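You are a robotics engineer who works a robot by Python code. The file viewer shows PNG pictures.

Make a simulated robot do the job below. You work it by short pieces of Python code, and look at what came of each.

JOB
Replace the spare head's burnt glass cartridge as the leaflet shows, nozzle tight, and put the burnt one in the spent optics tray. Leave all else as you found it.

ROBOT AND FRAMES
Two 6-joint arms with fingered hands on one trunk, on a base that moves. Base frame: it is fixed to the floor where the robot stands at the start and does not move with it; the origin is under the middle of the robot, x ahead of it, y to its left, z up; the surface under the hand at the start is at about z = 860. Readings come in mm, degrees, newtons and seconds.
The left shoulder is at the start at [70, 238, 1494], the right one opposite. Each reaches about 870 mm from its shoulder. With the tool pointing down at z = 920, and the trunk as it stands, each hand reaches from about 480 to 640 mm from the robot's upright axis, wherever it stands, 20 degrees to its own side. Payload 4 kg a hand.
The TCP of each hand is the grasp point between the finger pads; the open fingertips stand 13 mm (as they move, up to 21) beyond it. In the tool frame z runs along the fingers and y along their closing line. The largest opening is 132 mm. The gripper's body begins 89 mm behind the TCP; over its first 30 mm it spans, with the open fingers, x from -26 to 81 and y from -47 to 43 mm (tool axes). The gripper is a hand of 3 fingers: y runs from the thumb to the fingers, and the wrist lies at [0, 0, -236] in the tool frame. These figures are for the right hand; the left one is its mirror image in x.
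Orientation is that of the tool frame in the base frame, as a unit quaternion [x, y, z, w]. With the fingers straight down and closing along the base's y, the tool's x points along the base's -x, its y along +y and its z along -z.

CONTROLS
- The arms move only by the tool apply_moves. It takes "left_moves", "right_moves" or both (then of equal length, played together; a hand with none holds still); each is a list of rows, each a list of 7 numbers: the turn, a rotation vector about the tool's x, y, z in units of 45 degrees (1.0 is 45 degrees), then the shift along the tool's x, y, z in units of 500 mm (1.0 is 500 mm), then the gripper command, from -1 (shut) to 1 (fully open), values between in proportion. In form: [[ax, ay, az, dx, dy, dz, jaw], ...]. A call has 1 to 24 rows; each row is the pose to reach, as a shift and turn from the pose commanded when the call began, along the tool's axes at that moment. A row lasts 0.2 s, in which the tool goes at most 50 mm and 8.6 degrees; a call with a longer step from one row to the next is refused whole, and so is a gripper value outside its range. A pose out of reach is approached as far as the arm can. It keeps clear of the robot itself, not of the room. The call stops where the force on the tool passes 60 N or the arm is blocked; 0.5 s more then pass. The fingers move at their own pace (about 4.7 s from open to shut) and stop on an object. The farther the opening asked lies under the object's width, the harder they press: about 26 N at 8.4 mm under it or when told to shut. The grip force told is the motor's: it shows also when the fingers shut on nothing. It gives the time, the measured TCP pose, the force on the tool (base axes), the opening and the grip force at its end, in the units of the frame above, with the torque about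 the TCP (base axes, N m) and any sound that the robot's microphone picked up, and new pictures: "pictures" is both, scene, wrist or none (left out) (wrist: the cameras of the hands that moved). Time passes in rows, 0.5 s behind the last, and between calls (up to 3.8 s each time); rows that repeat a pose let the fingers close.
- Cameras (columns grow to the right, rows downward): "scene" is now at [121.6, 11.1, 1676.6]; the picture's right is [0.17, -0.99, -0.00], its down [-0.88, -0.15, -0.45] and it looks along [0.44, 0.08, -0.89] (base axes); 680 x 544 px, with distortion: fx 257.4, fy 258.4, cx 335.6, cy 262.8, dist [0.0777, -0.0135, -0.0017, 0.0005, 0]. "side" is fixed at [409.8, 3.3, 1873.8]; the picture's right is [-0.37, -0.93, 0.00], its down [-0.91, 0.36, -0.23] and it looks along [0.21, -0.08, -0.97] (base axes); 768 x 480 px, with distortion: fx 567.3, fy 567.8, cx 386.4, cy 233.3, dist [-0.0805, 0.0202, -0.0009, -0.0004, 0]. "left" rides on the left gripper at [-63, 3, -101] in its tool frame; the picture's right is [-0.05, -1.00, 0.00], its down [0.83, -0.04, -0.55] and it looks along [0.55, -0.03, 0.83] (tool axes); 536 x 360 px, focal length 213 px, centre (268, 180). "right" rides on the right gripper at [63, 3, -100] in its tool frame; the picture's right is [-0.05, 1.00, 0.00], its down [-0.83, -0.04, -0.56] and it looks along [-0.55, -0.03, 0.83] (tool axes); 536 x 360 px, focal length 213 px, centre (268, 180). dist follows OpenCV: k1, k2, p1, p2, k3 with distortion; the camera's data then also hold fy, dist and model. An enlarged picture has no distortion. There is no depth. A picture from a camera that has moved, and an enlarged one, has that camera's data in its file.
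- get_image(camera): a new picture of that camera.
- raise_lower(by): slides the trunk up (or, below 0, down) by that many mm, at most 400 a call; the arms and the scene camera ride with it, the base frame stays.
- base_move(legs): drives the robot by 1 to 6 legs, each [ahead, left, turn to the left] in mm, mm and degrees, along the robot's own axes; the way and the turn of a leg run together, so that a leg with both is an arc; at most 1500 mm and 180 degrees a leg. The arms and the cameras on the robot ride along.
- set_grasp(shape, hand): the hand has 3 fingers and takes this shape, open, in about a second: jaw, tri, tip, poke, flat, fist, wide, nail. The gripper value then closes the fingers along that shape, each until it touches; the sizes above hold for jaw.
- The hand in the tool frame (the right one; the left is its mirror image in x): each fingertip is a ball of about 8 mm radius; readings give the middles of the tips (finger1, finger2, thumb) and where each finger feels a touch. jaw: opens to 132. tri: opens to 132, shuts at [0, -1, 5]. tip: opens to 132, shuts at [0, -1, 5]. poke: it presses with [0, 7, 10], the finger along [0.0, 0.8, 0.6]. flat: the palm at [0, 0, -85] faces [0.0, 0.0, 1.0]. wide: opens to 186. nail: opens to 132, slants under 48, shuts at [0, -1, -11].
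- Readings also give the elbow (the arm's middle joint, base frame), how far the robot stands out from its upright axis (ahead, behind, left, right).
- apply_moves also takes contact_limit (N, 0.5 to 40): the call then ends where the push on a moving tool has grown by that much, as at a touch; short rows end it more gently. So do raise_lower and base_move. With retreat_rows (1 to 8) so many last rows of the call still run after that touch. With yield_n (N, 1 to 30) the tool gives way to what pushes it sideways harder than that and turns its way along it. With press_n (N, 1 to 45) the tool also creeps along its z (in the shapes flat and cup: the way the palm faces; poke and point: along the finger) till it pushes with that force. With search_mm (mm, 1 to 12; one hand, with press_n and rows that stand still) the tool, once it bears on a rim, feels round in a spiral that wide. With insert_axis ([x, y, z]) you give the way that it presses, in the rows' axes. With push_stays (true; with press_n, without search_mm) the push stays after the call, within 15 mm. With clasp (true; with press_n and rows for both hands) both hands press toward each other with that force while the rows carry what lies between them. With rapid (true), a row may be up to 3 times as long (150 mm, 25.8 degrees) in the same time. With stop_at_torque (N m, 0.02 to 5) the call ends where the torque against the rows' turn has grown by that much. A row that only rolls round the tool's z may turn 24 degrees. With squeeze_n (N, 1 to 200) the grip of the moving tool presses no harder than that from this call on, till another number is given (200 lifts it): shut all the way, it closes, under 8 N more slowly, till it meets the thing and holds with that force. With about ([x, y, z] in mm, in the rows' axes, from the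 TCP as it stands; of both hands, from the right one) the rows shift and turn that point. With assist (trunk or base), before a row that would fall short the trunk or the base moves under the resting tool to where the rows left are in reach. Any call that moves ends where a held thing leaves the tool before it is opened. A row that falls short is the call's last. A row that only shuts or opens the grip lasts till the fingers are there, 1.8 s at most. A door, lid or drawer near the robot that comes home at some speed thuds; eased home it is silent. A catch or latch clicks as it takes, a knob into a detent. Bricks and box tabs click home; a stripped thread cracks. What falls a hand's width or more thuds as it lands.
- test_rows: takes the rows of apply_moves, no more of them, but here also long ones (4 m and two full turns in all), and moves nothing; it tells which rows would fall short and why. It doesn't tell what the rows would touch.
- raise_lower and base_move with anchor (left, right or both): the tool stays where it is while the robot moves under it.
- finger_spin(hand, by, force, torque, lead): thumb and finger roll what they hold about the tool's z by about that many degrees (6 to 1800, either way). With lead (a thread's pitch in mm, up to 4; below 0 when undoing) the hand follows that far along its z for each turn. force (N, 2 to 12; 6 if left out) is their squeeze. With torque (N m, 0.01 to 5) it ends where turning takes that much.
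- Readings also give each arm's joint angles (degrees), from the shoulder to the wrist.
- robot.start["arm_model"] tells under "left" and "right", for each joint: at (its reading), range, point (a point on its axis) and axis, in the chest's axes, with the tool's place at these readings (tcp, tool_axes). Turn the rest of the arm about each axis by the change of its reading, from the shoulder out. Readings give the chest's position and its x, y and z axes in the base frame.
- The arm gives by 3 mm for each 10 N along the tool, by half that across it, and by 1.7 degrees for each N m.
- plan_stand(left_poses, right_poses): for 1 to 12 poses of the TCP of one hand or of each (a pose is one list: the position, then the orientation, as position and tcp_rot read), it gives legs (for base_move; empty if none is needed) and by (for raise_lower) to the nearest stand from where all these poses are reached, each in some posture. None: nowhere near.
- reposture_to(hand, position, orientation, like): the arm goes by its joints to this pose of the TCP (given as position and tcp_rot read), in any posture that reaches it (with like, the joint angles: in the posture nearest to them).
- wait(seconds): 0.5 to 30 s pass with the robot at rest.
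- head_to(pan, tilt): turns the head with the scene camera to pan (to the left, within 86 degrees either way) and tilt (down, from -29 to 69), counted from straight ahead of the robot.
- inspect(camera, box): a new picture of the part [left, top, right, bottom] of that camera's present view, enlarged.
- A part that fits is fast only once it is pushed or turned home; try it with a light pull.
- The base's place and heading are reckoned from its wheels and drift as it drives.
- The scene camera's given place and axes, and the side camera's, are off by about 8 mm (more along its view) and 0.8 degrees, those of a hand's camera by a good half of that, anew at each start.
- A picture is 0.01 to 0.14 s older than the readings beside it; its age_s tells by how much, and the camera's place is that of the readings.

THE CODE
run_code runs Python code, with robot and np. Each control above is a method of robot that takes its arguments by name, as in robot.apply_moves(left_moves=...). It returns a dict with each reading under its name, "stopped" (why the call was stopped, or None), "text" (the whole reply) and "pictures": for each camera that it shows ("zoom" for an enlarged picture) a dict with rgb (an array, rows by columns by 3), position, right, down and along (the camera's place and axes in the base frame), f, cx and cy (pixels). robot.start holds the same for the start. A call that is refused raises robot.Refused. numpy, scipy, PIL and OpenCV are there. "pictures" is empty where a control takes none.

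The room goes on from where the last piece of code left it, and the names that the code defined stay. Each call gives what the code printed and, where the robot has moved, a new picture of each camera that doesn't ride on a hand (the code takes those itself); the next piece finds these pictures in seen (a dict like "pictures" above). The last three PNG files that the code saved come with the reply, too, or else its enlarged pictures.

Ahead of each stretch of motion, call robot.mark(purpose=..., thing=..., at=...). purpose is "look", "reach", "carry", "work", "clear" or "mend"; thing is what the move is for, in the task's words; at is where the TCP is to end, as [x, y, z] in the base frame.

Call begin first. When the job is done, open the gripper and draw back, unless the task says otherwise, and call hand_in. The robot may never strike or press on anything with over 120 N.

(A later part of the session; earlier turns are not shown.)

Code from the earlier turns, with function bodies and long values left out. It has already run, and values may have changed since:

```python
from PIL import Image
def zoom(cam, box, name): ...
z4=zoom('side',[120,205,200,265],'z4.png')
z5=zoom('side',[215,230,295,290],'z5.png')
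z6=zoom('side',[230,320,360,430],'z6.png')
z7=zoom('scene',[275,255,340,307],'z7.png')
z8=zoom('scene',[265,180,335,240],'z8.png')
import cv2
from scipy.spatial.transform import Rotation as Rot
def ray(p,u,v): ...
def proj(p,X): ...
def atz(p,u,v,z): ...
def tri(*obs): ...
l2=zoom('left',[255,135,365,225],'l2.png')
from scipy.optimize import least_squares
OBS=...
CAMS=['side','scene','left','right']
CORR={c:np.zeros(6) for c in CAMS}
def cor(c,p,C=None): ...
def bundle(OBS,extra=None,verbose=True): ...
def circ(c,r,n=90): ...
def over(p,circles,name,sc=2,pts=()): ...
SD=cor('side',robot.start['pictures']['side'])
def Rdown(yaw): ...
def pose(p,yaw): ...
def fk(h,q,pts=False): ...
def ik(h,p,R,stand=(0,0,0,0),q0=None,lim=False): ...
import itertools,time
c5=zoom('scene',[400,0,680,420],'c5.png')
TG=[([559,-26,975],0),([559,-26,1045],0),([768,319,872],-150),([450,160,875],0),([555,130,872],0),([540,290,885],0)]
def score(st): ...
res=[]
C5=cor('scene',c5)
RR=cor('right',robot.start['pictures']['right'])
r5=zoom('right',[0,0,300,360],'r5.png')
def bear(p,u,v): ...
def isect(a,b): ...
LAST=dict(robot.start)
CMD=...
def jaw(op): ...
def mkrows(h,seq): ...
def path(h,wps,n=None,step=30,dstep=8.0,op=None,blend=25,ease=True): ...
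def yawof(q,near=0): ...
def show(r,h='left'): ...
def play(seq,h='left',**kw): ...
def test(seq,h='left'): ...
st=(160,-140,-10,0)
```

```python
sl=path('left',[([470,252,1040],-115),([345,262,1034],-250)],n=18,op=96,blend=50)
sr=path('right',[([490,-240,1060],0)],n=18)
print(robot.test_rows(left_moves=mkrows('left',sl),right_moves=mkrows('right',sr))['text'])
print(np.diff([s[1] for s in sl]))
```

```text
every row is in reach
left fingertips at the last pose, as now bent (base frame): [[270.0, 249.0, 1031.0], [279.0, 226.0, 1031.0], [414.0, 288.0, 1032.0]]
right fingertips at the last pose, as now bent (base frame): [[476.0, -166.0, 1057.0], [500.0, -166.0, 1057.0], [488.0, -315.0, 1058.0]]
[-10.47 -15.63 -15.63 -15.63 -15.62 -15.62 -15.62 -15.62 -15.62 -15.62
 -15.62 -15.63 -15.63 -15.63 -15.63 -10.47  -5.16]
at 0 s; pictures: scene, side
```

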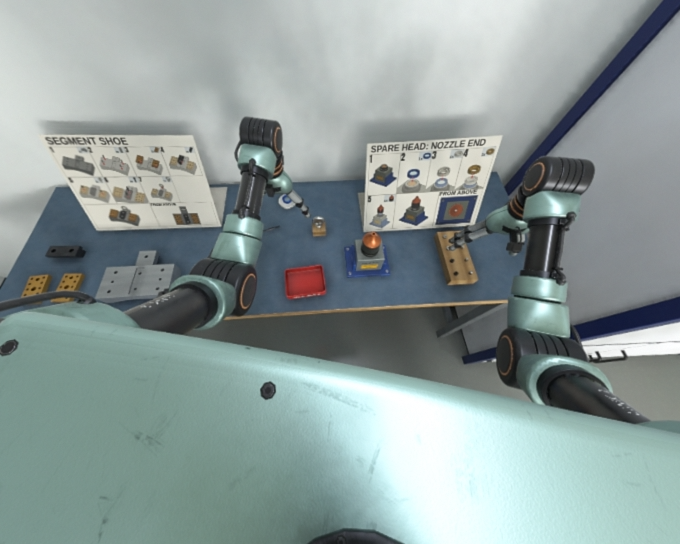

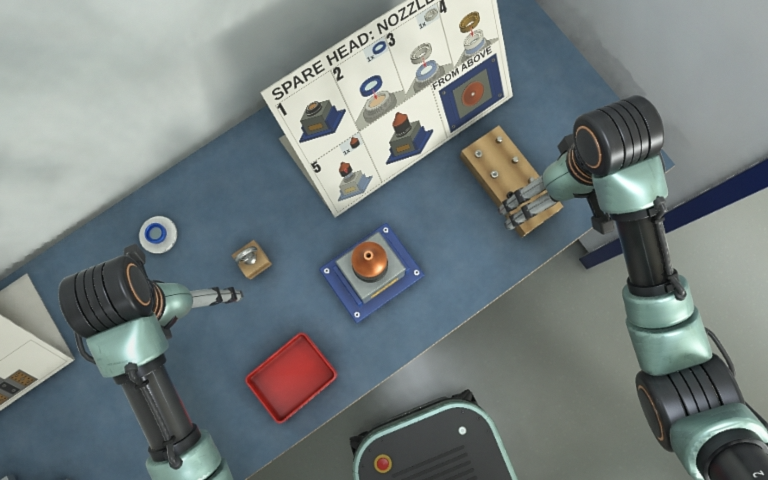

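```python
robot.mark(purpose='reach',thing='nozzle',at=[559,-26,982])
r=robot.apply_moves(left_moves=mkrows('left',sl),right_moves=mkrows('right',sr),rapid=True,pictures='wrist')
CMD['left']=[sl[-1][0],sl[-1][1],sl[-1][2]];CMD['right']=[sr[-1][0],sr[-1][1],sr[-1][2]]
print(r['text']);show(r);show(r,'right')
pA=r['pictures']
for c in pA: Image.fromarray(pA[c]['rgb']).save(c+'.png')
```

```text
time_s: 4.7
left_position: [341.8, 262.6, 1036.4]
left_tcp_rot: [0.819, -0.574, 0.001, 0.002]
left_contact_force: [-0.2, -0.3, 0.1]
left_moment: [-0.01, -0.01, -0.02]
left_opening: 93.8
left_finger_force: 0.2
left_shape: jaw
left_fingertips: [[-11.7, 55.5, 6.2], [12.2, 56.0, 6.0], [0.2, -56.8, 4.3]]
left_joint angles: [-10.9, 8.5, 0.0, 124.0, 9.3, -112.6, -154.8]
left_elbow: [39.1, 284.0, 1177.0]
right_position: [487.7, -241.3, 1062.1]
right_tcp_rot: [0.0, 1.0, -0.001, -0.001]
right_contact_force: [0.4, -0.3, -1.1]
right_moment: [0.02, 0.01, -0.02]
right_opening: 131.5
right_finger_force: 0.0
right_shape: jaw
right_fingertips: [[12.8, 74.1, 5.2], [-11.6, 74.3, 5.0], [0.5, -75.0, 3.4]]
right_joint angles: [16.0, 0.6, 0.0, 98.7, 0.6, -114.7, -89.9]
right_elbow: [187.9, -242.0, 1193.6]
left joints allow a turn about the tool's z of: [10.0, -320.0]
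right joints allow a turn about the tool's z of: [260.0, -80.0]
trunk travel left (down, up): [-940.0, 0.0]
robot x, y, heading: [1.5, 4.9, 0.1]
stands out: [527.0, 235.0, 347.0, 326.0]
chest position: [2.0, -0.2, 1494.5]
chest axes: [[1.0, 0.0, -0.0017], [0.0, 1.0, -0.0001], [0.0017, 0.0001, 1.0]]
head pan, tilt: [9.7, 63.1]
t 4.7 stop None | pos [341.8, 262.6, 1036.4] cmd [ 345.  262. 1034.] yaw -250.0 (-250.0) tilt [-0.04 -0.25]
   F [-0.2, -0.3, 0.1] M [-0.01, -0.01, -0.02] open 93.8 grip 0.2 q [-10.9, 8.5, 0.0, 124.0, 9.3, -112.6, -154.8]
   tips [[-11.7, 55.5, 6.2], [12.2, 56.0, 6.0], [0.2, -56.8, 4.3]] {"left joints allow a turn about the tool's z of": [10.0, -320.0]}
t 4.7 stop None | pos [487.7, -241.3, 1062.1] cmd [ 490. -240. 1060.] yaw -0.0 (0.0) tilt [-0.11 -0.11]
   F [0.4, -0.3, -1.1] M [0.02, 0.01, -0.02] open 131.5 grip 0.0 q [16.0, 0.6, 0.0, 98.7, 0.6, -114.7, -89.9]
   tips [[12.8, 74.1, 5.2], [-11.6, 74.3, 5.0], [0.5, -75.0, 3.4]] {"right joints allow a turn about the tool's z of": [260.0, -80.0]}
at 5 s; pictures: scene, side, right.png, left.png
```

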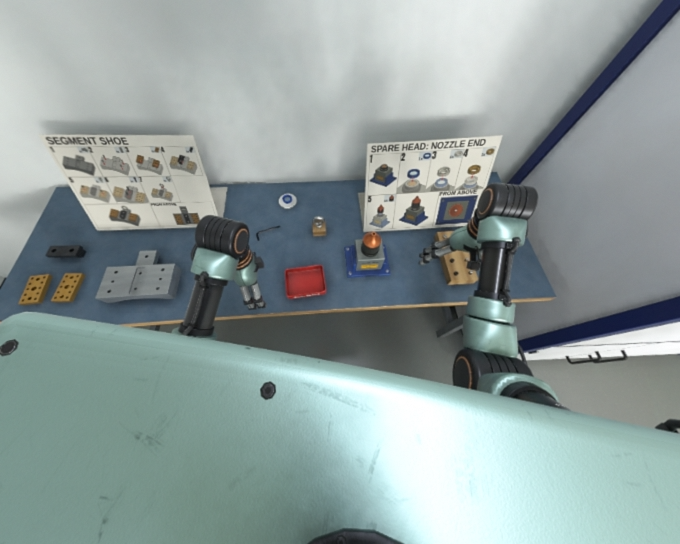

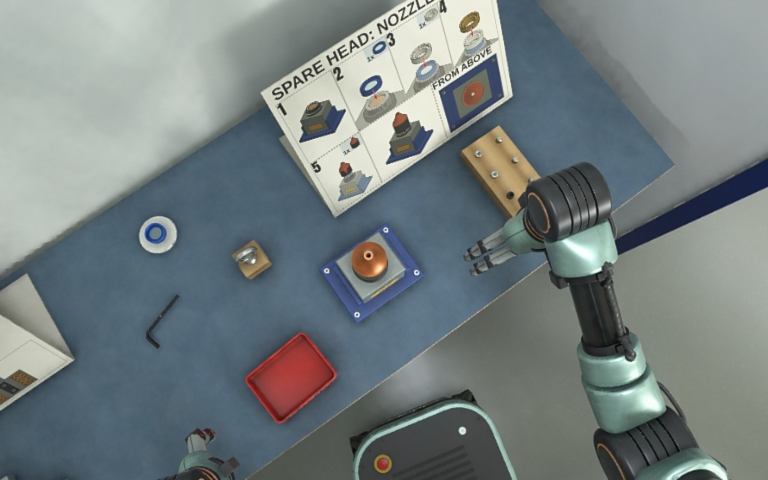

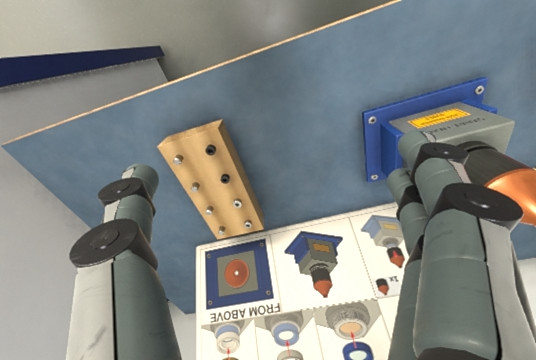

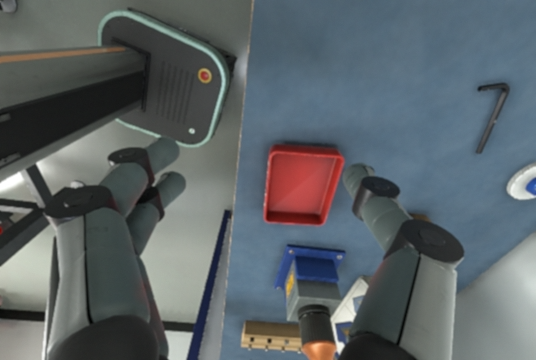

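```python
la1=zoom('left',[230,235,400,360],'la1.png')
la2=zoom('left',[400,70,536,210],'la2.png')
sk=zoom('side',[120,280,210,360],'sk.png')
```

```text
la1.png (360, 536, 3) {'position': array([ 318. ,  320.7, 1136.3]), 'right': array([ 0.92,  0.39, -0.  ]), 'down': array([ 0.33, -0.76,  0.56]), 'along': array([ 0.22, -0.51, -0.83]), 'f': 614.7, 'cx': 132.6, 'cy': -158.4, 'age_s': 0.105}
la2.png (360, 536, 3) {'position': array([ 318. ,  320.7, 1136.3]), 'right': array([ 0.92,  0.39, -0.  ]), 'down': array([ 0.33, -0.76,  0.56]), 'along': array([ 0.22, -0.51, -0.83]), 'f': 548.8, 'cx': -153.1, 'cy': 282.9, 'age_s': 0.105}
sk.png (480, 768, 3) {'position': array([ 409.8,    3.3, 1873.8]), 'right': array([-0.37, -0.93,  0.  ]), 'down': array([-0.91,  0.36, -0.23]), 'along': array([ 0.21, -0.08, -0.97]), 'f': 3307.5, 'cx': 1695.4, 'cy': -274.7, 'age_s': 0.138}
at 5 s; pictures: la1.png, la2.png, sk.png
```

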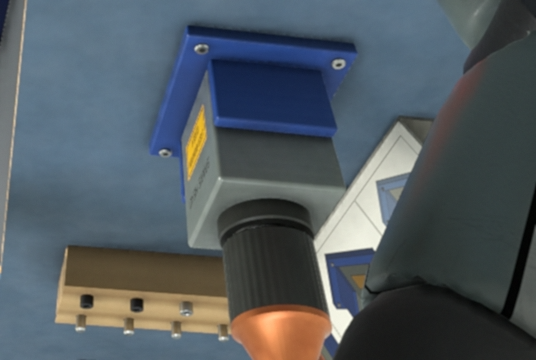

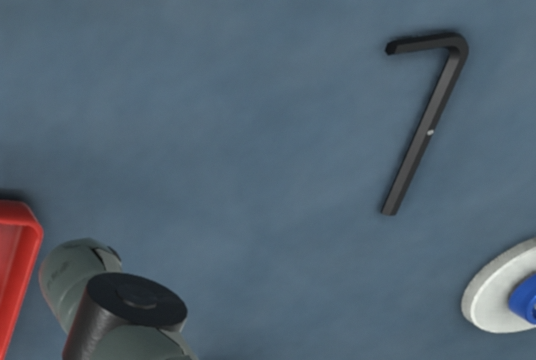

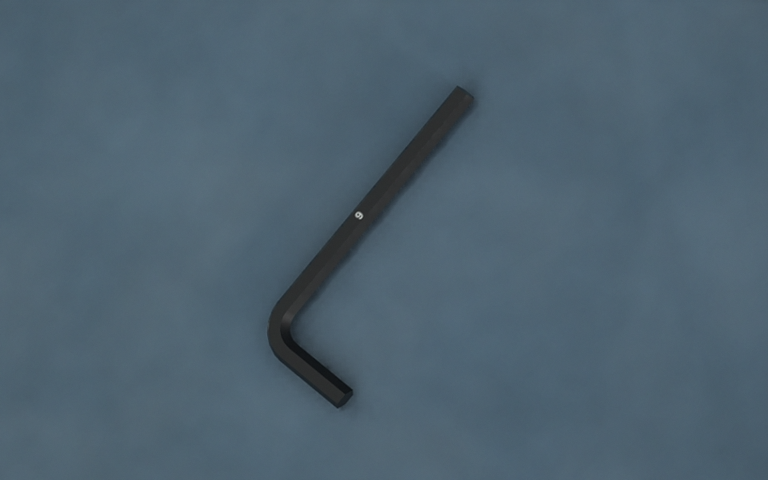

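```python
ck=zoom('scene',[245,185,315,245],'ck.png')
ra1=zoom('right',[350,65,536,200],'ra1.png')
cn=zoom('scene',[268,185,308,217],'cn.png')
```

```text
ck.png (545, 680, 3) {'position': array([ 119.7,   11.7, 1676.8]), 'right': array([ 0.17, -0.99, -0.  ]), 'down': array([-0.88, -0.15, -0.45]), 'along': array([ 0.44,  0.08, -0.89]), 'f': 2365.9, 'cx': 846.5, 'cy': 706.4, 'age_s': 0.126}
ra1.png (360, 536, 3) {'position': array([ 425.9, -237.5, 1163.9]), 'right': array([0.05, 1.  , 0.  ]), 'down': array([ 0.83, -0.04,  0.55]), 'along': array([ 0.55, -0.03, -0.83]), 'f': 569.1, 'cx': -178.7, 'cy': 306.7, 'age_s': 0.104}
cn.png (545, 680, 3) {'position': array([ 119.7,   11.7, 1676.8]), 'right': array([ 0.17, -0.99, -0.  ]), 'down': array([-0.88, -0.15, -0.45]), 'along': array([ 0.44,  0.08, -0.89]), 'f': 4236.3, 'cx': 1117.4, 'cy': 1276.5, 'age_s': 0.126}
at 5 s; pictures: ck.png, ra1.png, cn.png
```

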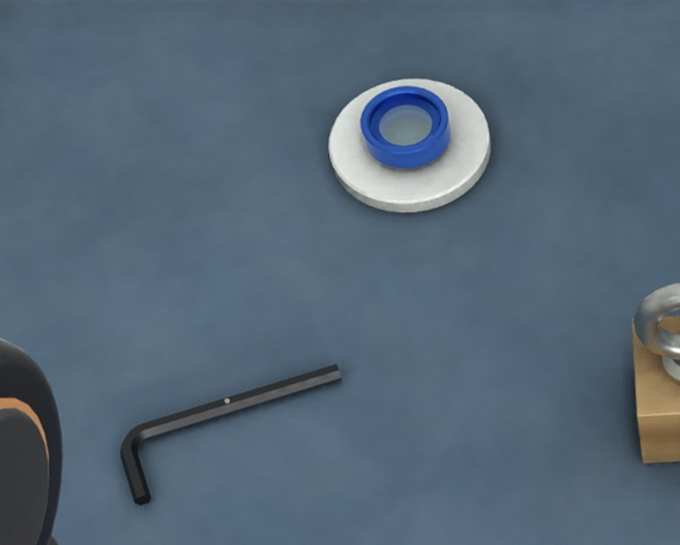

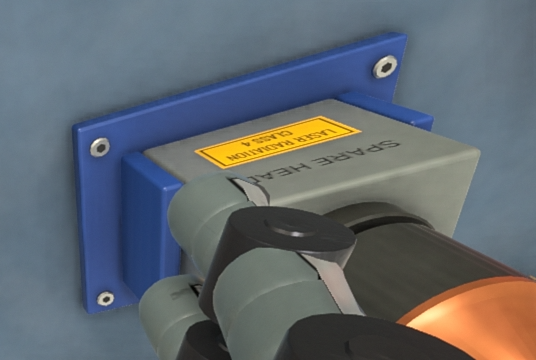

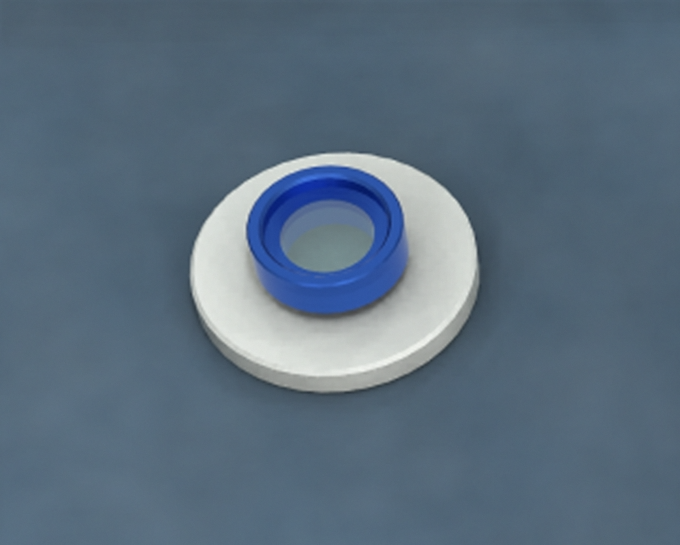

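```python
OBS['sNL']+=[('left',la1,201,49),('right',ra1,386,67)]
OBS['sFL']+=[('left',la1,338.5,64.5)]
OBS['sNR']+=[('left',la1,165.5,153.5),('right',ra1,100,147.5)]
OBS['sFR']+=[('right',ra1,105.5,299.5)]
OBS['key']=[('left',la2,430.5,132),('side',sk,359,215.5),('scene',ck,227,400.5)]
OBS['cart']=[('side',z4,342,222),('scene',cn,325.5,225.5)]
P=bundle(OBS)
robot.mark(purpose='reach',thing='nozzle',at=[559,-26,982])
r=robot.base_move(legs=[[170,-130,-10]])
print(r['text']);show(r)
```

```text
cost 10.652453778111553 max 1.8106400779172986
side [ 4.6   0.79 -3.84 -0.54 -0.32 -0.25]
scene [-5.57 -1.8  -1.76  0.32  0.44 -0.68]
left [ 2.72 -0.09 -2.72  0.02  0.11 -0.12]
right [ 0.53 -0.45  5.63  0.06 -0.09  0.22]
sFL [590.01  47.77 874.1 ] [0.93 0.8  3.44]
sNL [497.28  24.75 874.12] [0.75 0.81 3.44]
sNR [ 528.62 -100.97  874.09] [1.02 1.25 3.44]
sFR [621.24 -77.97 874.14] [1.24 1.33 3.45]
tip [ 559.35  -27.   1037.82] [1.28 1.27 3.68]
eNLt [627.26 182.01 897.25] [0.97 0.64 3.39]
eNRt [639.39 136.39 896.69] [1.02 0.7  3.37]
eNLb [627.29 182.27 862.24] [0.98 0.62 3.53]
eNRb [639.75 136.58 861.99] [1.07 0.7  3.56]
sv1 [ 686.42 -284.83  903.12] [1.85 2.09 3.74]
sv2 [ 639.76 -295.99  904.25] [1.79 2.07 3.88]
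bk1 [ 594.42 -307.95  901.73] [1.71 2.08 3.7 ]
bk2 [ 547.31 -319.16  903.62] [1.69 2.07 3.73]
p1 [ 558.33 -365.7   905.84] [1.98 2.42 4.14]
p3 [ 650.87 -342.34  906.55] [1.94 2.31 3.81]
p4 [ 697.84 -331.39  905.24] [2.03 2.3  3.92]
bNRt [ 540.39 -390.14  895.6 ] [1.84 2.49 3.91]
bNLb [ 519.47 -306.13  862.12] [1.53 2.04 3.54]
bFLt [ 703.64 -260.13  897.33] [1.82 2.02 3.72]
bFRt [ 724.68 -344.49  896.8 ] [2.15 2.41 4.01]
bNRb [ 539.65 -390.02  862.06] [1.81 2.46 3.56]
cart [767.67 316.7  883.17] [1.93 1.31 3.84]
key [621.82 354.83 869.28] [1.43 1.17 3.6 ]
time_s: 7.0
left_position: [546.0, 52.7, 1034.5]
left_tcp_rot: [0.767, -0.642, 0.001, 0.002]
left_contact_force: [-0.2, -0.6, 0.0]
left_moment: [0.01, 0.0, -0.03]
left_opening: 93.8
left_finger_force: 0.1
left_shape: jaw
left_fingertips: [[-11.7, 55.5, 6.2], [12.2, 56.0, 6.0], [0.2, -56.8, 4.3]]
left_joint angles: [-10.9, 8.5, 0.0, 124.1, 9.3, -112.7, -154.8]
left_elbow: [249.9, 125.8, 1178.3]
right_position: [604.0, -466.5, 1061.8]
right_tcp_rot: [0.087, 0.996, 0.001, -0.002]
right_contact_force: [0.3, -0.6, -0.5]
right_moment: [0.0, -0.02, -0.01]
right_opening: 131.5
right_finger_force: 0.0
right_shape: jaw
right_fingertips: [[12.8, 74.1, 5.2], [-11.6, 74.3, 5.0], [0.5, -75.0, 3.4]]
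right_joint angles: [16.0, 0.6, 0.0, 98.8, 0.6, -114.8, -89.9]
right_elbow: [306.2, -414.3, 1195.0]
trunk travel left (down, up): [-940.0, 0.0]
robot x, y, heading: [161.6, -146.8, -10.0]
stands out: [528.0, 265.0, 346.0, 327.0]
chest position: [166.6, -146.2, 1494.3]
chest axes: [[0.9851, -0.172, -0.0026], [0.172, 0.9851, 0.0006], [0.0025, -0.001, 1.0]]
head pan, tilt: [9.7, 63.1]
t 7.0 stop None | pos [546.0, 52.7, 1034.5] cmd [ 345.  262. 1034.] yaw -259.9 (-250.0) tilt [-0.06 -0.25]
   F [-0.2, -0.6, 0.0] M [0.01, 0.0, -0.03] open 93.8 grip 0.1 q [-10.9, 8.5, 0.0, 124.1, 9.3, -112.7, -154.8]
   tips [[-11.7, 55.5, 6.2], [12.2, 56.0, 6.0], [0.2, -56.8, 4.3]] {}
at 7 s; pictures: scene, side
```

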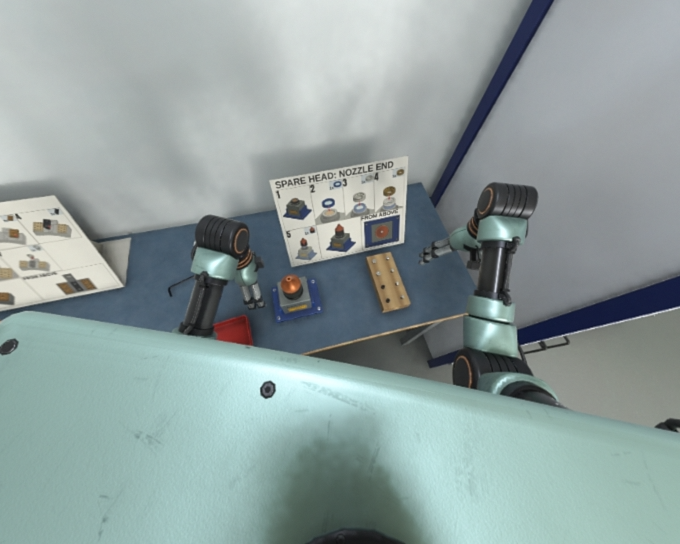

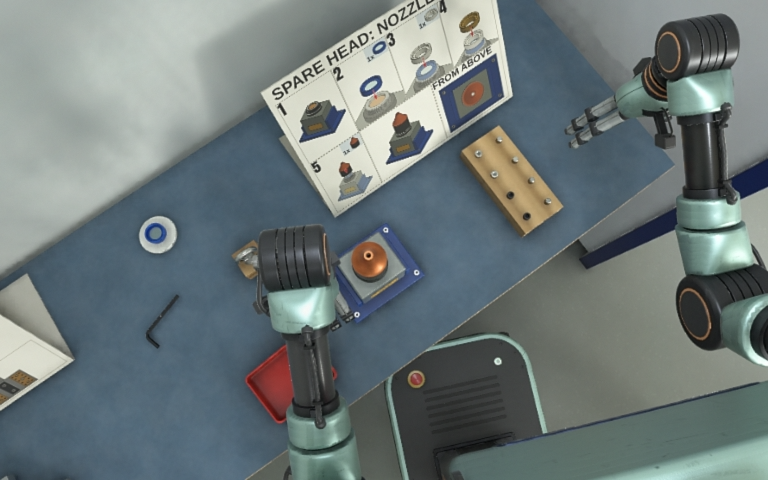

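```python
lb=robot.get_image(camera='left')['pictures']['left']
Image.fromarray(cv2.resize(lb['rgb'],None,fx=2,fy=2,interpolation=cv2.INTER_CUBIC)).save('lb.png')
cb=zoom('scene',[262,268,332,328],'cb.png')
cb2=zoom('scene',[350,245,430,320],'cb2.png')
for n in ('sFL','sNL','sNR','sFR','tip'): print(n,proj(cor('left',lb),P[n])*2+.5,proj(cor('scene',cb),P[n]))
for n in ('sv1','sv2','bk1','bk2','p1','p3','p4'): print(n,proj(cor('scene',cb2),P[n]))
```

```text
cb.png (545, 680, 3) {'position': array([ 283.9, -156.3, 1676.7]), 'right': array([-0., -1., -0.]), 'down': array([-0.89,  0.  , -0.45]), 'along': array([ 0.45, -0.  , -0.89]), 'f': 2356.6, 'cx': 691.4, 'cy': -47.2, 'age_s': 0.109}
cb2.png (545, 680, 3) {'position': array([ 283.9, -156.3, 1676.7]), 'right': array([-0., -1., -0.]), 'down': array([-0.89,  0.  , -0.45]), 'along': array([ 0.45, -0.  , -0.89]), 'f': 1883.3, 'cx': -54.2, 'cy': 129.4, 'age_s': 0.109}
sFL [598.96 231.65] [121.38 208.12]
sNL [444.32 233.46] [157.92 461.47]
sNR [466.3  397.31] [526.12 375.3 ]
sFR [587.57 396.32] [472.48 130.77]
tip [513.76 533.14] [250.29 108.71]
sv1 [218.32 120.78]
sv2 [249.76 211.39]
bk1 [283.06 307.13]
bk2 [318.36 407.74]
p1 [424.48 382.37]
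p3 [350.64 187.78]
p4 [317.1   97.72]
at 7 s; pictures: lb.png, cb.png, cb2.png
```

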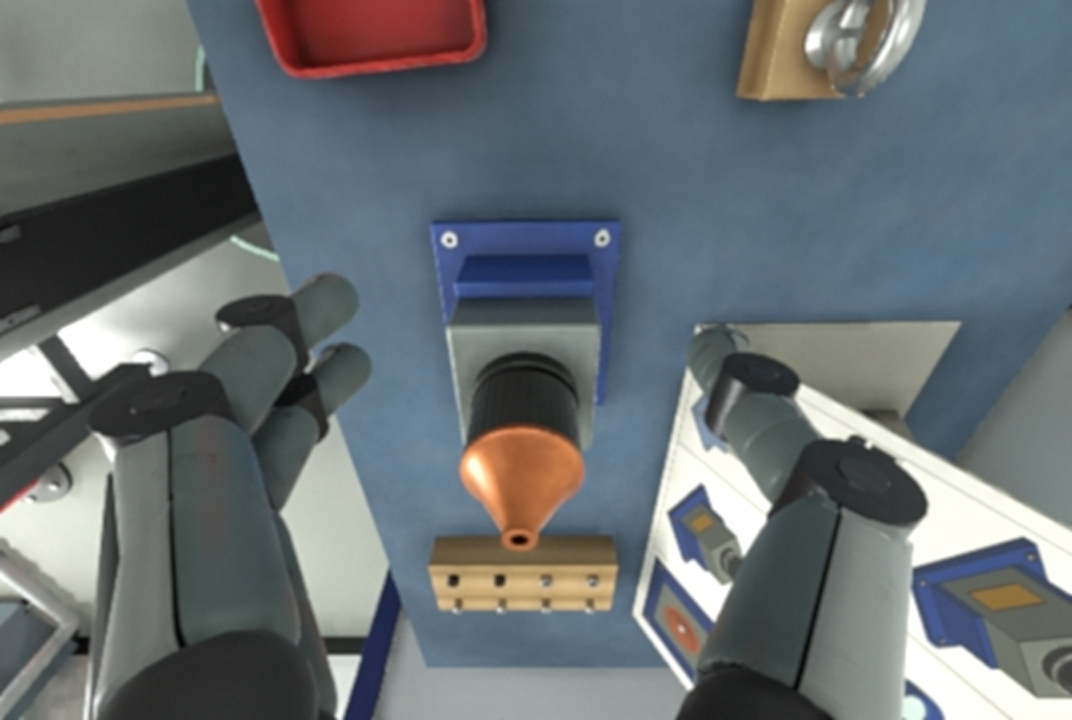

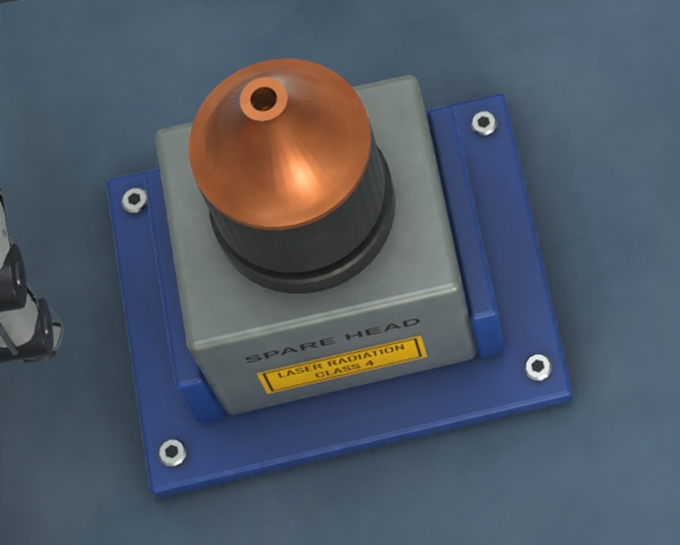

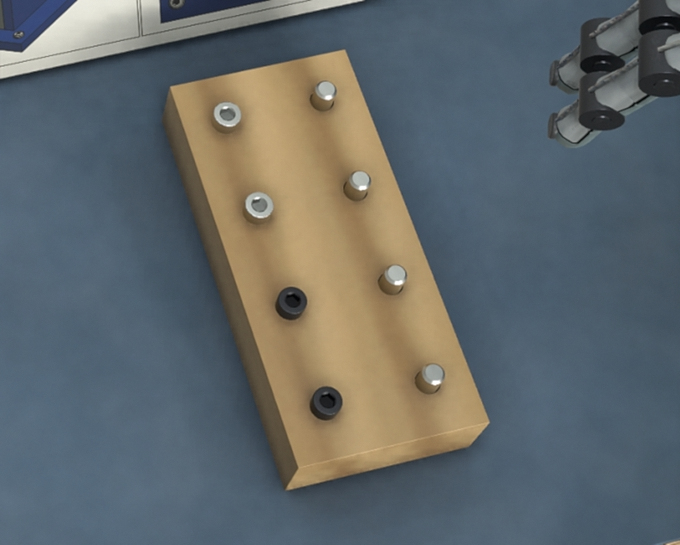

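```python
lb1=zoom('left',[200,95,330,182],'lb1.png')
lb2=zoom('left',[200,215,335,310],'lb2.png')
lb3=zoom('left',[350,0,470,80],'lb3.png')
```

```text
lb1.png (360, 536, 3) {'position': array([ 532.2,  115.4, 1134.8]), 'right': array([ 0.97,  0.23, -0.  ]), 'down': array([ 0.19, -0.81,  0.56]), 'along': array([ 0.12, -0.54, -0.83]), 'f': 880.0, 'cx': 280.4, 'cy': 351.1, 'age_s': 0.121}
lb2.png (360, 536, 3) {'position': array([ 532.2,  115.4, 1134.8]), 'right': array([ 0.97,  0.23, -0.  ]), 'down': array([ 0.19, -0.81,  0.56]), 'along': array([ 0.12, -0.54, -0.83]), 'f': 808.8, 'cx': 269.9, 'cy': -132.6, 'age_s': 0.121}
lb3.png (360, 536, 3) {'position': array([ 532.2,  115.4, 1134.8]), 'right': array([ 0.97,  0.23, -0.  ]), 'down': array([ 0.19, -0.81,  0.56]), 'along': array([ 0.12, -0.54, -0.83]), 'f': 953.3, 'cx': -366.3, 'cy': 804.0, 'age_s': 0.121}
at 7 s; pictures: lb1.png, lb2.png, lb3.png
```

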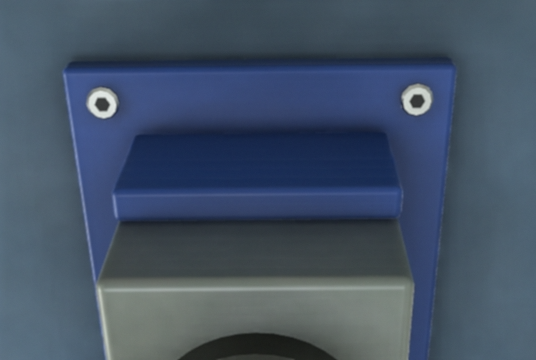

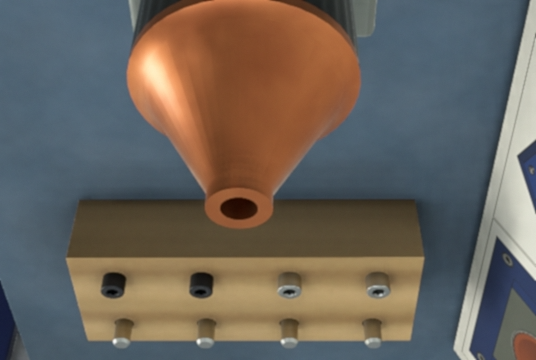

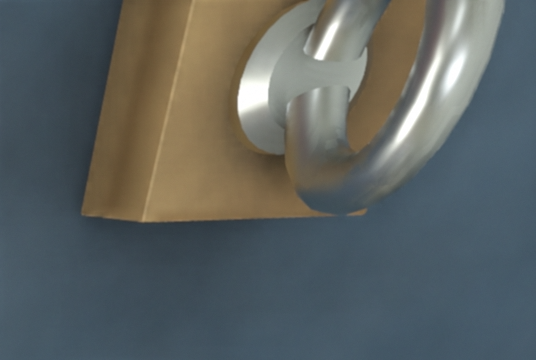

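```python
for n in OBS:
    for c,p,u,v in OBS[n]: p['old']=True
for p in (z4,z5,z6,z7,z8,l2,cn,ck,la1,la2,ra1): p['old']=True
NEW={'sFL':[('scene',cb,134,199),('left',lb1,417,100.5)],'sNL':[('scene',cb,171.5,452),('left',lb1,101.5,104)],
'sNR':[('scene',cb,538,366.5)],'sFR':[('scene',cb,484,122)],'tip':[('scene',cb,263.5,98.5),('left',lb2,239,208)],
'sv1':[('scene',cb2,227,114.5),('left',lb2,379,291)],'sv2':[('scene',cb2,259,205),('left',lb2,289.5,291.5)],
'bk1':[('scene',cb2,292.5,300),('left',lb2,201,292)],'bk2':[('scene',cb2,328,401),('left',lb2,112.5,292)],
'p1':[('scene',cb2,433.5,375),('left',lb2,121,343)],'p3':[('scene',cb2,359.5,181),('left',lb2,289,343)],'p4':[('scene',cb2,325.5,90.5),('left',lb2,373.5,343)],
'bNRt':[('scene',cb2,489.5,422),('left',lb2,88,340)],'bNLb':[('scene',cb2,286,490),('left',lb2,79,200)],'bFLt':[('scene',cb2,170,86),('left',lb2,424.5,256)],'bFRt':[('scene',cb2,345,50),('left',lb2,412,340)],
'eNRt':[('left',lb3,142,222)],'eNRb':[('left',lb3,81.5,214.5)]}
for n in NEW: OBS[n]+=NEW[n]
CORR['drift']=np.zeros(3)
def cor(c,p,C=None):
    C=CORR if C is None else C; q=C[c]
    M=np.stack([p['right'],p['down'],p['along']],1).astype(float)
    U,_,Vt=np.linalg.svd(M); M=U@Vt
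    M2=M@cv2.Rodrigues(np.radians(q[3:]))[0]; pos=np.array(p['position'])+M@q[:3]
    if p.get('old') or c=='side':
        d=C['drift']; Rz=cv2.Rodrigues(np.array([0,0,np.radians(d[2])]))[0]; c0=np.array([559,-27,0.])
        pos=Rz@(pos-c0)+c0+[d[0],d[1],0]; M2=Rz@M2
    o=dict(p); o['position']=pos; o['right'],o['down'],o['along']=M2.T
    return o
def bundle(OBS,extra=None,verbose=('sFL','sNL','sNR','sFR','tip','cart','eNRb','key')):
    names=list(OBS)
    X0=np.array([tri(*[(cor(c,p),u,v) for c,p,u,v in OBS[n]])[0] for n in names])
    def unpack(x):
        C={c:x[6*i:6*i+6] for i,c in enumerate(CAMS)}; C['drift']=x[24:27]
        return C,dict(zip(names,x[27:].reshape(-1,3)))
    def res(x):
        C,P=unpack(x); r=[]; cache={}
        for c in CAMS:
            r+=list(C[c]/(np.array([5,5,9,.5,.5,.5])*(1 if c in('side','scene') else .55)))
        for n in names:
            for c,p,u,v in OBS[n]:
                if id(p) not in cache: cache[id(p)]=cor(c,p,C)
                r+=list((proj(cache[id(p)],P[n])-[u,v])/1.0)
        zz=[P[n][2] for n in('sFL','sNL','sNR','sFR')]; r+=list((zz-np.mean(zz))/0.3)
        r+=list((np.mean([P[n] for n in('sFL','sNL','sNR','sFR')],0)-P['tip'])[:2]/0.2)
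        zz=[P[n][2] for n in('eNLb','eNRb','bNLb','bNRb')]; r+=list((zz-np.mean(zz))/0.5)
        if extra: r+=list(extra(P,C))
        return np.array(r)
    s=least_squares(res,np.r_[np.concatenate([CORR[c] for c in CAMS]),CORR['drift'],X0.ravel()],loss='soft_l1')
    C,P=unpack(s.x); CORR.update(C)
    print('cost',s.cost,'max',np.abs(s.fun).max())
    for c in CORR: print(c,CORR[c])
    sd=np.sqrt(np.diag(np.linalg.inv(s.jac.T@s.jac)))[27:].reshape(-1,3)
    for n,d in zip(names,sd):
        if n in verbose: print(n,P[n],d)
    return P
P=bundle(OBS)
N=P['tip'][:2]; zt=P['tip'][2]
cs=[([*N,zt],7),([*N,zt-33.5],28),([*N,zt-75],28),([*N,zt-78],30),([*N,zt-89],30)]
over(cor('left',lb),cs,'o1.png',sc=3);over(cor('scene',cb),cs,'o2.png')
```

```text
cost 18.682931444036694 max 2.198813270697997
side [ 2.42  1.85 -3.27 -0.49 -0.21 -0.28]
scene [-6.61 -3.14 -1.05  0.22  0.49 -0.68]
left [ 2.85  0.07 -2.51  0.04  0.06 -0.2 ]
right [ 0.81 -0.46  5.87  0.09 -0.11  0.2 ]
drift [ 3.55 -4.19 -0.01]
sFL [593.54  43.77 873.73] [0.46 0.49 3.21]
sNL [500.82  20.73 873.77] [0.63 0.59 3.21]
sNR [ 532.09 -104.87  873.72] [0.58 0.46 3.21]
sFR [624.8  -81.84 873.73] [0.37 0.35 3.22]
tip [ 562.76  -30.53 1038.05] [0.45 0.38 2.96]
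eNRb [643.34 132.6  861.02] [0.68 0.78 3.3 ]
cart [771.09 312.55 882.26] [1.49 1.58 3.47]
key [625.23 350.58 868.69] [1.35 1.67 3.32]
at 7 s; pictures: o1.png, o2.png
```

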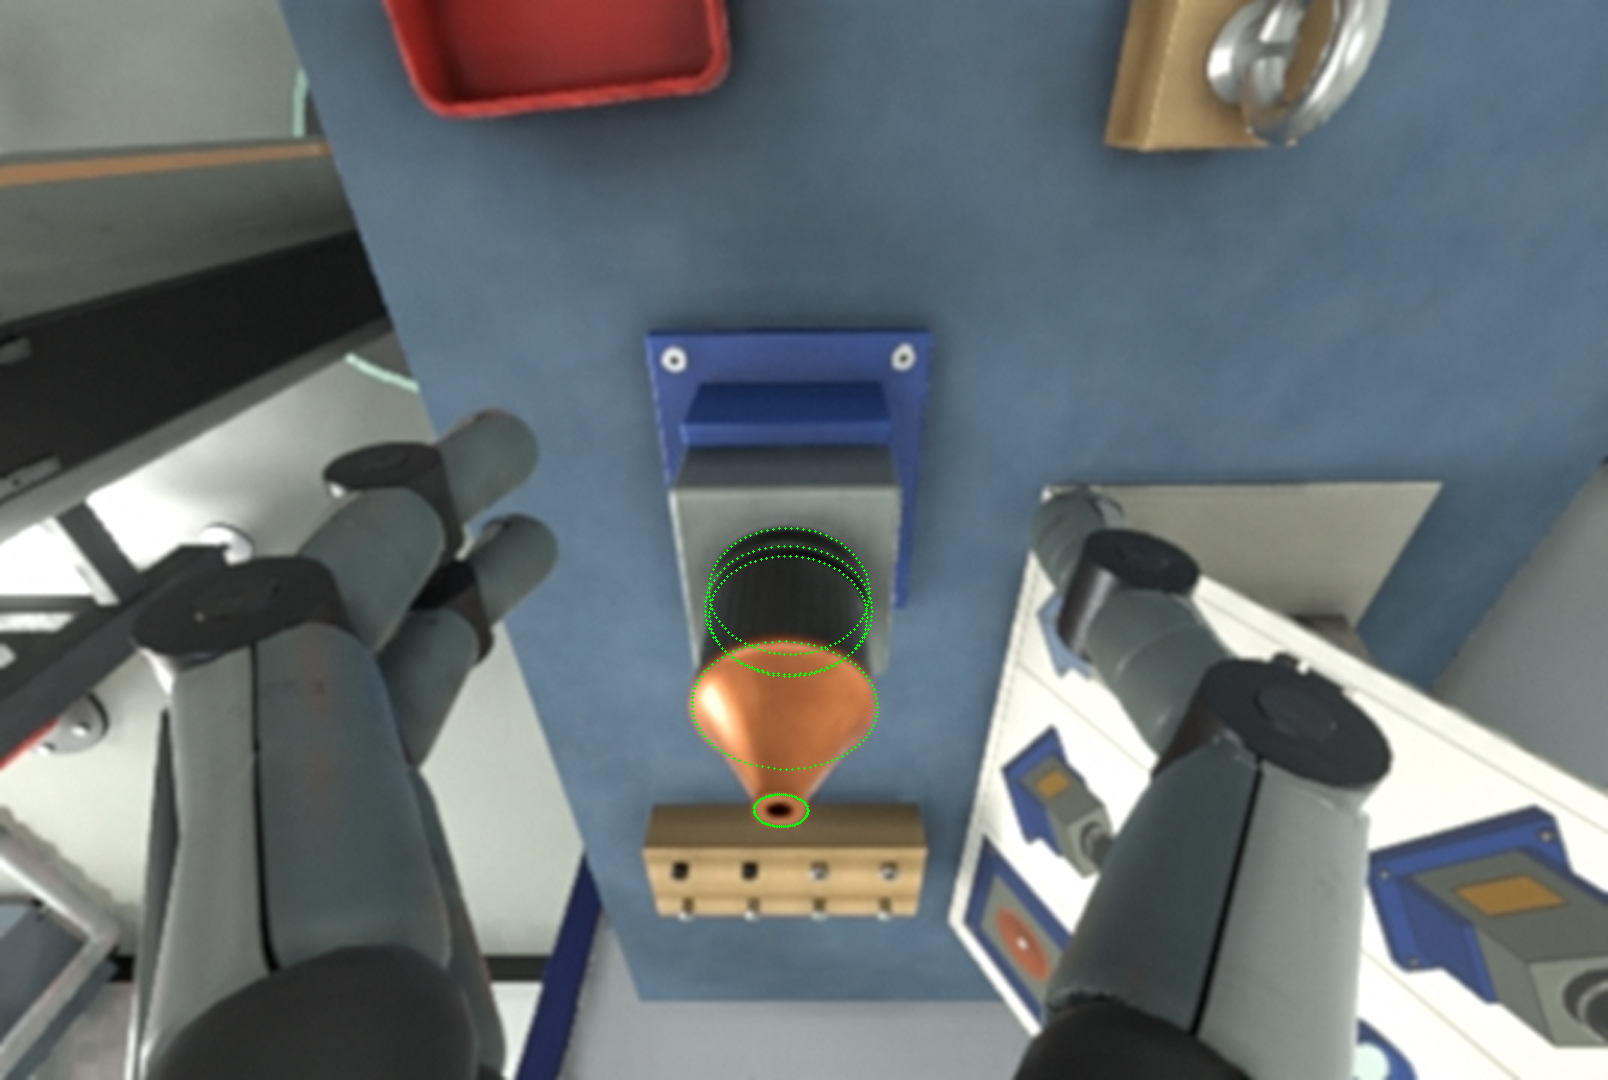

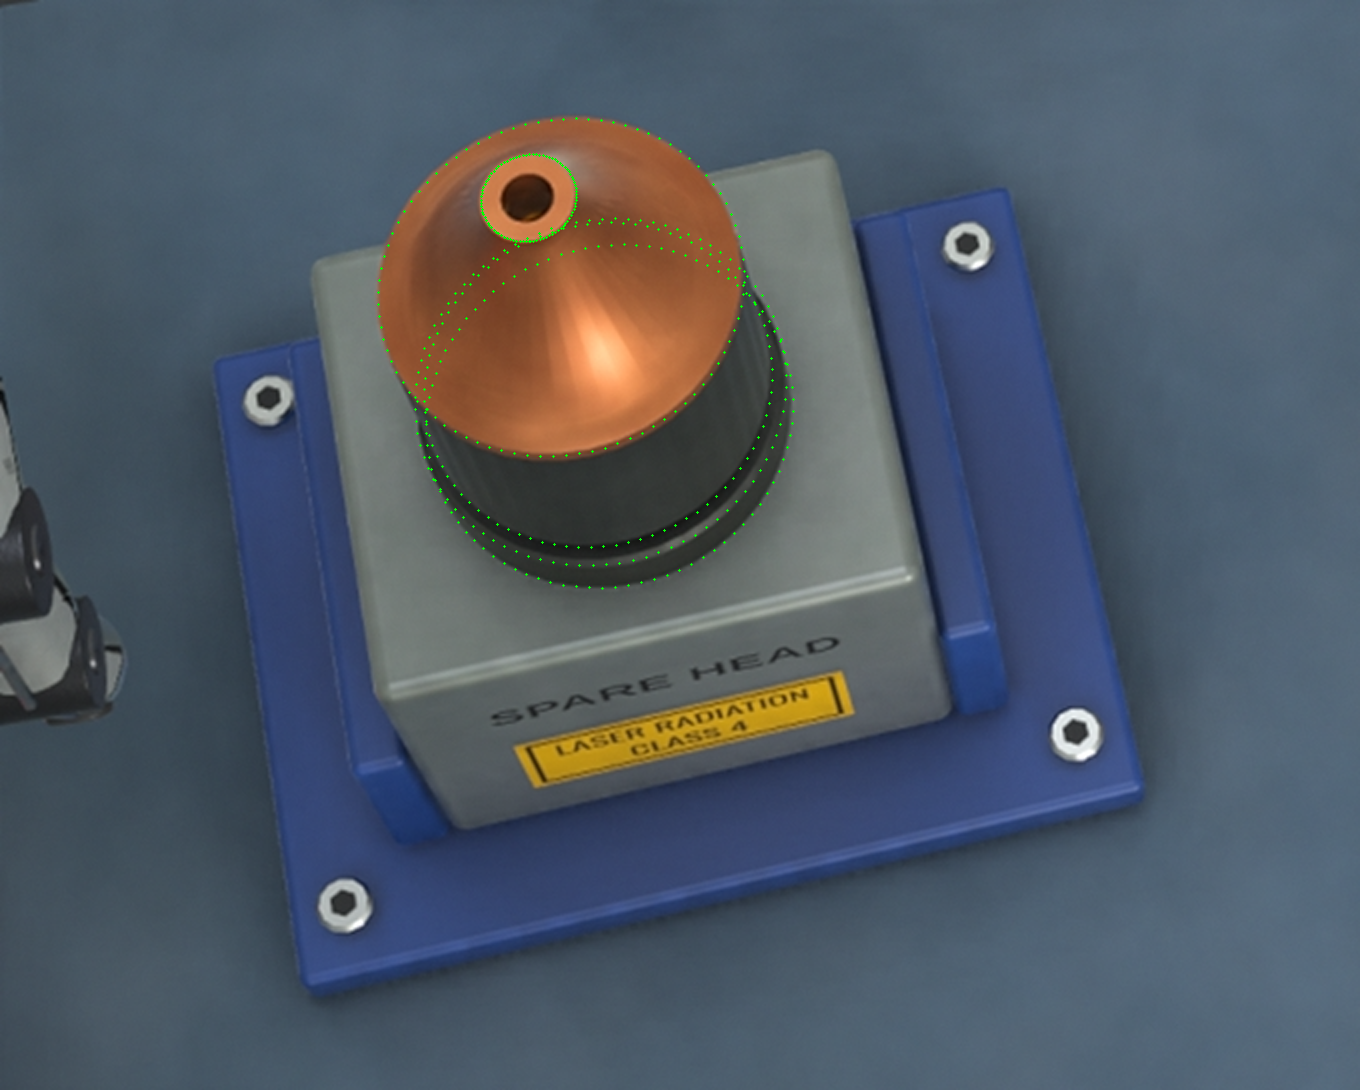

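```python
CMD['left']=[np.array(LAST['left_position'],float),-259.9,96]
CMD['right']=[np.array(LAST['right_position'],float),-10,132]
s=path('left',[([*N,1028],-258),([*N,982],-258)],step=18,blend=22)
s=[(p,y,96 if i<len(s)-5 else 72) for i,(p,y,o) in enumerate(s)]
print([np.round(a[0]) for a in s]); test(s)
robot.mark(purpose='reach',thing='nozzle',at=[float(N[0]),float(N[1]),982])
r=play(s,pictures='wrist')
def big(p,name='lb.png',sc=2): Image.fromarray(cv2.resize(p['rgb'],None,fx=sc,fy=sc,interpolation=cv2.INTER_CUBIC)).save(name)
lc=r['pictures']['left']; over(cor('left',lc),cs,'o1.png',sc=2)
```

```text
[array([ 547.,   47., 1034.]), array([ 549.,   35., 1033.]), array([ 553.,   18., 1032.]), array([ 556.,    1., 1030.]), array([ 560.,  -16., 1028.]), array([ 562.,  -29., 1017.]), array([ 563.,  -31., 1000.]), array([563., -31., 988.]), array([563., -31., 982.])]
left hand would fall short: row 5, 6, 7, 8, 9 (row 5: the arm would meet the robot's body; short by 8.0 mm and 0.0 degrees; no clear posture reaches the last pose from here; it does with the base -100.0 mm ahead and 0.0 to the left; it does with the tool turned by [-8.0, -13.0, 0.0] degrees about the base axes; with assist the robot looks for a place from which the rows are in reach)
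left fingertips at the last pose, as now bent (base frame): [[505.0, -30.0, 977.0], [510.0, -54.0, 977.0], [618.0, -19.0, 978.0]]
t 8.4 stop None | pos [559.2, -8.7, 1029.2] cmd [562.76 -30.53 982.  ] yaw -258.7 (-258.0) tilt [-0.29 -0.35]
   F [-0.4, 0.0, 0.7] M [0.03, -0.02, -0.02] open 80.3 grip 0.1 q [-7.0, -10.0, 0.0, 119.2, -10.2, -111.9, -163.9]
   tips [[-12.4, 46.3, 5.4], [11.7, 46.3, 5.9], [0.6, -45.8, 4.5]] {'left hand out of reach, approached as far as the arm can': "row 5 (row 5: the arm would meet the robot's body; short by 8.0 mm and 0.0 degrees)", "left joints allow a turn about the tool's z of": [0.0, 0.0]}
at 8 s; pictures: scene, side, o1.png
```

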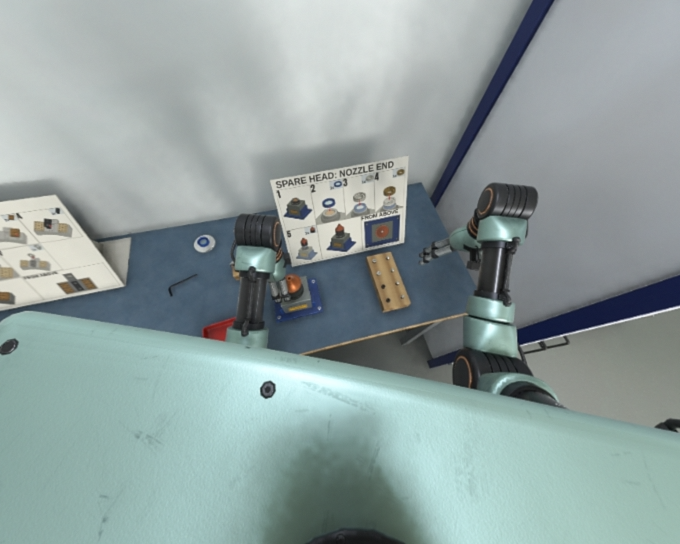

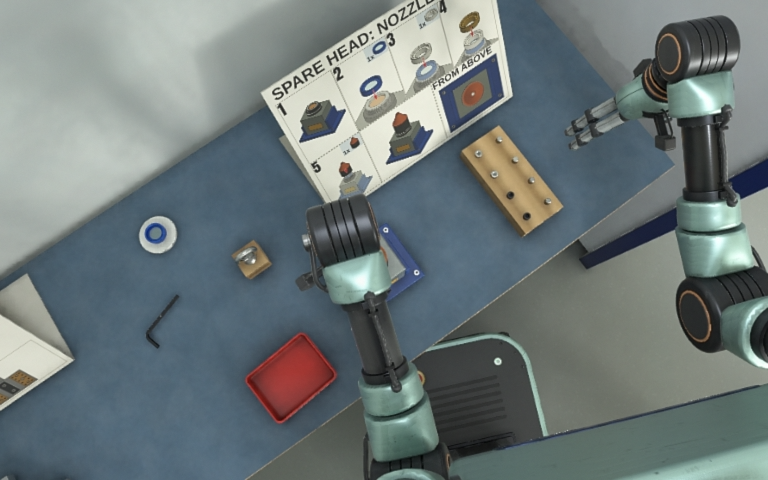

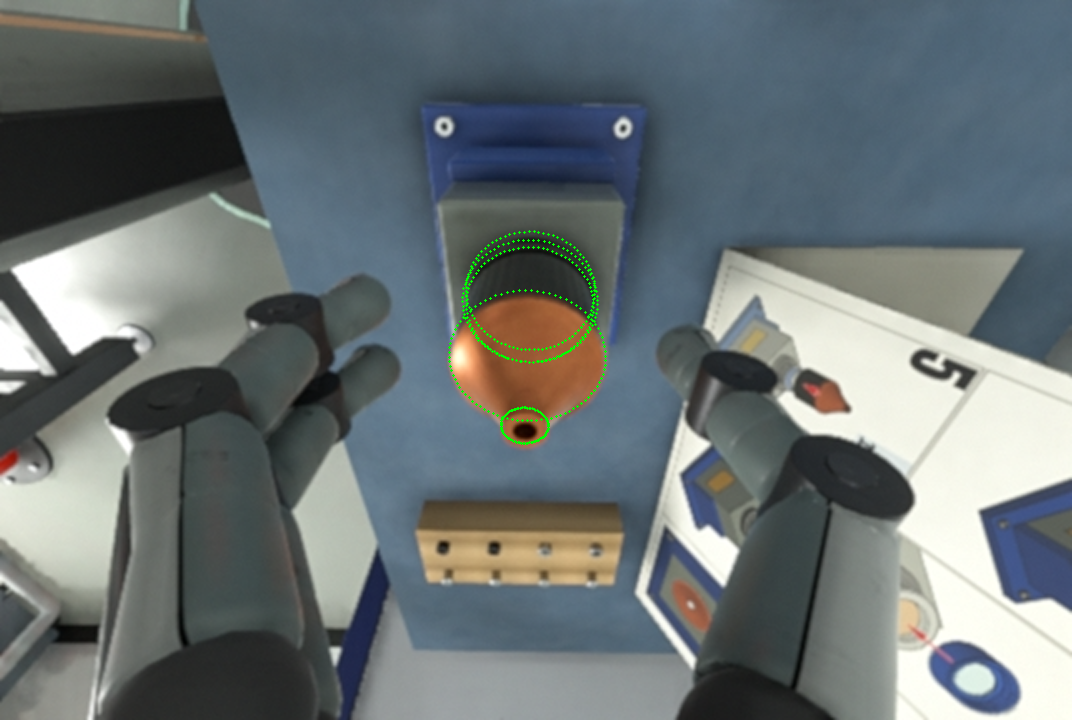

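```python
CMD['left']=[np.array(LAST['left_position'],float),-258.7,80]
def standnow():
    hd=np.degrees(np.arctan2(LAST['chest axes'][0][1],LAST['chest axes'][0][0]))
    o=np.array(LAST['chest position'])-Rot.from_euler('z',hd,degrees=True).apply(robot.start['chest position'])
    return (o[0],o[1],hd,o[2])
st0=standnow();print(st0, ik('left',LAST['left_position'],Rdown(-258.7).as_matrix(),st0,q0=LAST['left_joint angles']))
TG=[([*N,975],0),([*N,1040],0),([771,312.5,880],-130),([450,160,875],0),([555,130,872],0),([545,205,940],0)]
for d in [(0,0,-4),(0,0,-5),(0,0,-6),(0,0,-7),(-20,0,-4),(0,-20,-2),(0,-35,0),(20,-10,-5)]:
    s_,o=score((st0[0]+d[0],st0[1]+d[1],st0[2]+d[2])); print(d,' | '.join(o))
lc=robot.get_image(camera='left')['pictures']['left']
lc1=zoom('left',[200,40,335,130],'lc1.png')
lc2=zoom('left',[185,190,345,300],'lc2.png')
for n in ('sFL','sNL'): print(n,proj(cor('left',lc1),P[n]))
for n in ('tip','sv1','sv2','bk1','bk2'): print(n,proj(cor('left',lc2),P[n]))
```

```text
(np.float64(162.18599445986732), np.float64(-144.89736158235922), np.float64(-9.898449352564706), np.float64(1.400000000000091)) (array([  -6.48,  -10.03,    0.  ,  118.35,  -10.72, -111.42, -163.9 ]), np.float64(6.635114874557503e-13), np.float64(3.5772275680999286))
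(0, 0, -4) s-10/-7 el112 w-102 | s-7/-9 el121 w-114 | s26/41 el53 w-86 | s-37/30 el107 w-68 | s-17/23 el95 w-78 | s-28/48 el106 w-73
(0, 0, -5) s-10/-6 el112 w-102 | s-7/-7 el122 w-114 | s24/43 el54 w-86 | s-39/31 el107 w-67 | s-18/24 el96 w-77 | s-30/50 el106 w-71
(0, 0, -6) s-11/-4 el113 w-102 | s-8/-6 el123 w-114 | s22/45 el55 w-86 | s-40/32 el108 w-66 | s-19/25 el96 w-76 | s-32/52 el107 w-69
(0, 0, -7) s-11/-3 el114 w-102 | s-9/-4 el123 w-115 | s20/46 el56 w-85 | s-41/33 el108 w-64 | s-21/27 el97 w-75 | s-35/54 el107 w-66
(-20, 0, -4) s-6/-6 el108 w-102 | s-3/-7 el118 w-114 | s33/39 el44 w-85 | s-34/30 el105 w-70 | s-13/22 el92 w-79 | s-83/134 el103 w-9
(0, -20, -2) s-9/-6 el111 w-102 | s-6/-7 el121 w-114 | s31/39 el46 w-85 | s-36/32 el106 w-68 | s-15/24 el93 w-78 | s-26/48 el103 w-74
(0, -35, 0) s-8/-5 el111 w-102 | s-5/-6 el120 w-114 | s37/37 el39 w-83 | s-34/33 el104 w-68 | s-13/23 el92 w-78 | s-83/134 el101 w-8
(20, -10, -5) s-14/-5 el116 w-102 | s-11/-7 el126 w-114 | s18/46 el59 w-86 | s-43/33 el109 w-63 | s-22/26 el98 w-75 | s-36/55 el108 w-66
lc1.png (360, 536, 3) {'position': array([ 542.7,   52.5, 1129.5]), 'right': array([ 0.97,  0.25, -0.01]), 'down': array([ 0.21, -0.8 ,  0.56]), 'along': array([ 0.13, -0.54, -0.83]), 'f': 847.4, 'cx': 270.0, 'cy': 557.2, 'age_s': 0.125}
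lc2.png (360, 536, 3) {'position': array([ 542.7,   52.5, 1129.5]), 'right': array([ 0.97,  0.25, -0.01]), 'down': array([ 0.21, -0.8 ,  0.56]), 'along': array([ 0.13, -0.54, -0.83]), 'f': 698.5, 'cx': 277.8, 'cy': -32.7, 'age_s': 0.125}
sFL [442.19  87.46]
sNL [84.24 84.04]
tip [258.64  76.06]
sv1 [377.48 281.19]
sv2 [293.   280.71]
bk1 [208.95 279.51]
bk2 [124.4  278.78]
at 8 s; pictures: lc1.png, lc2.png
```

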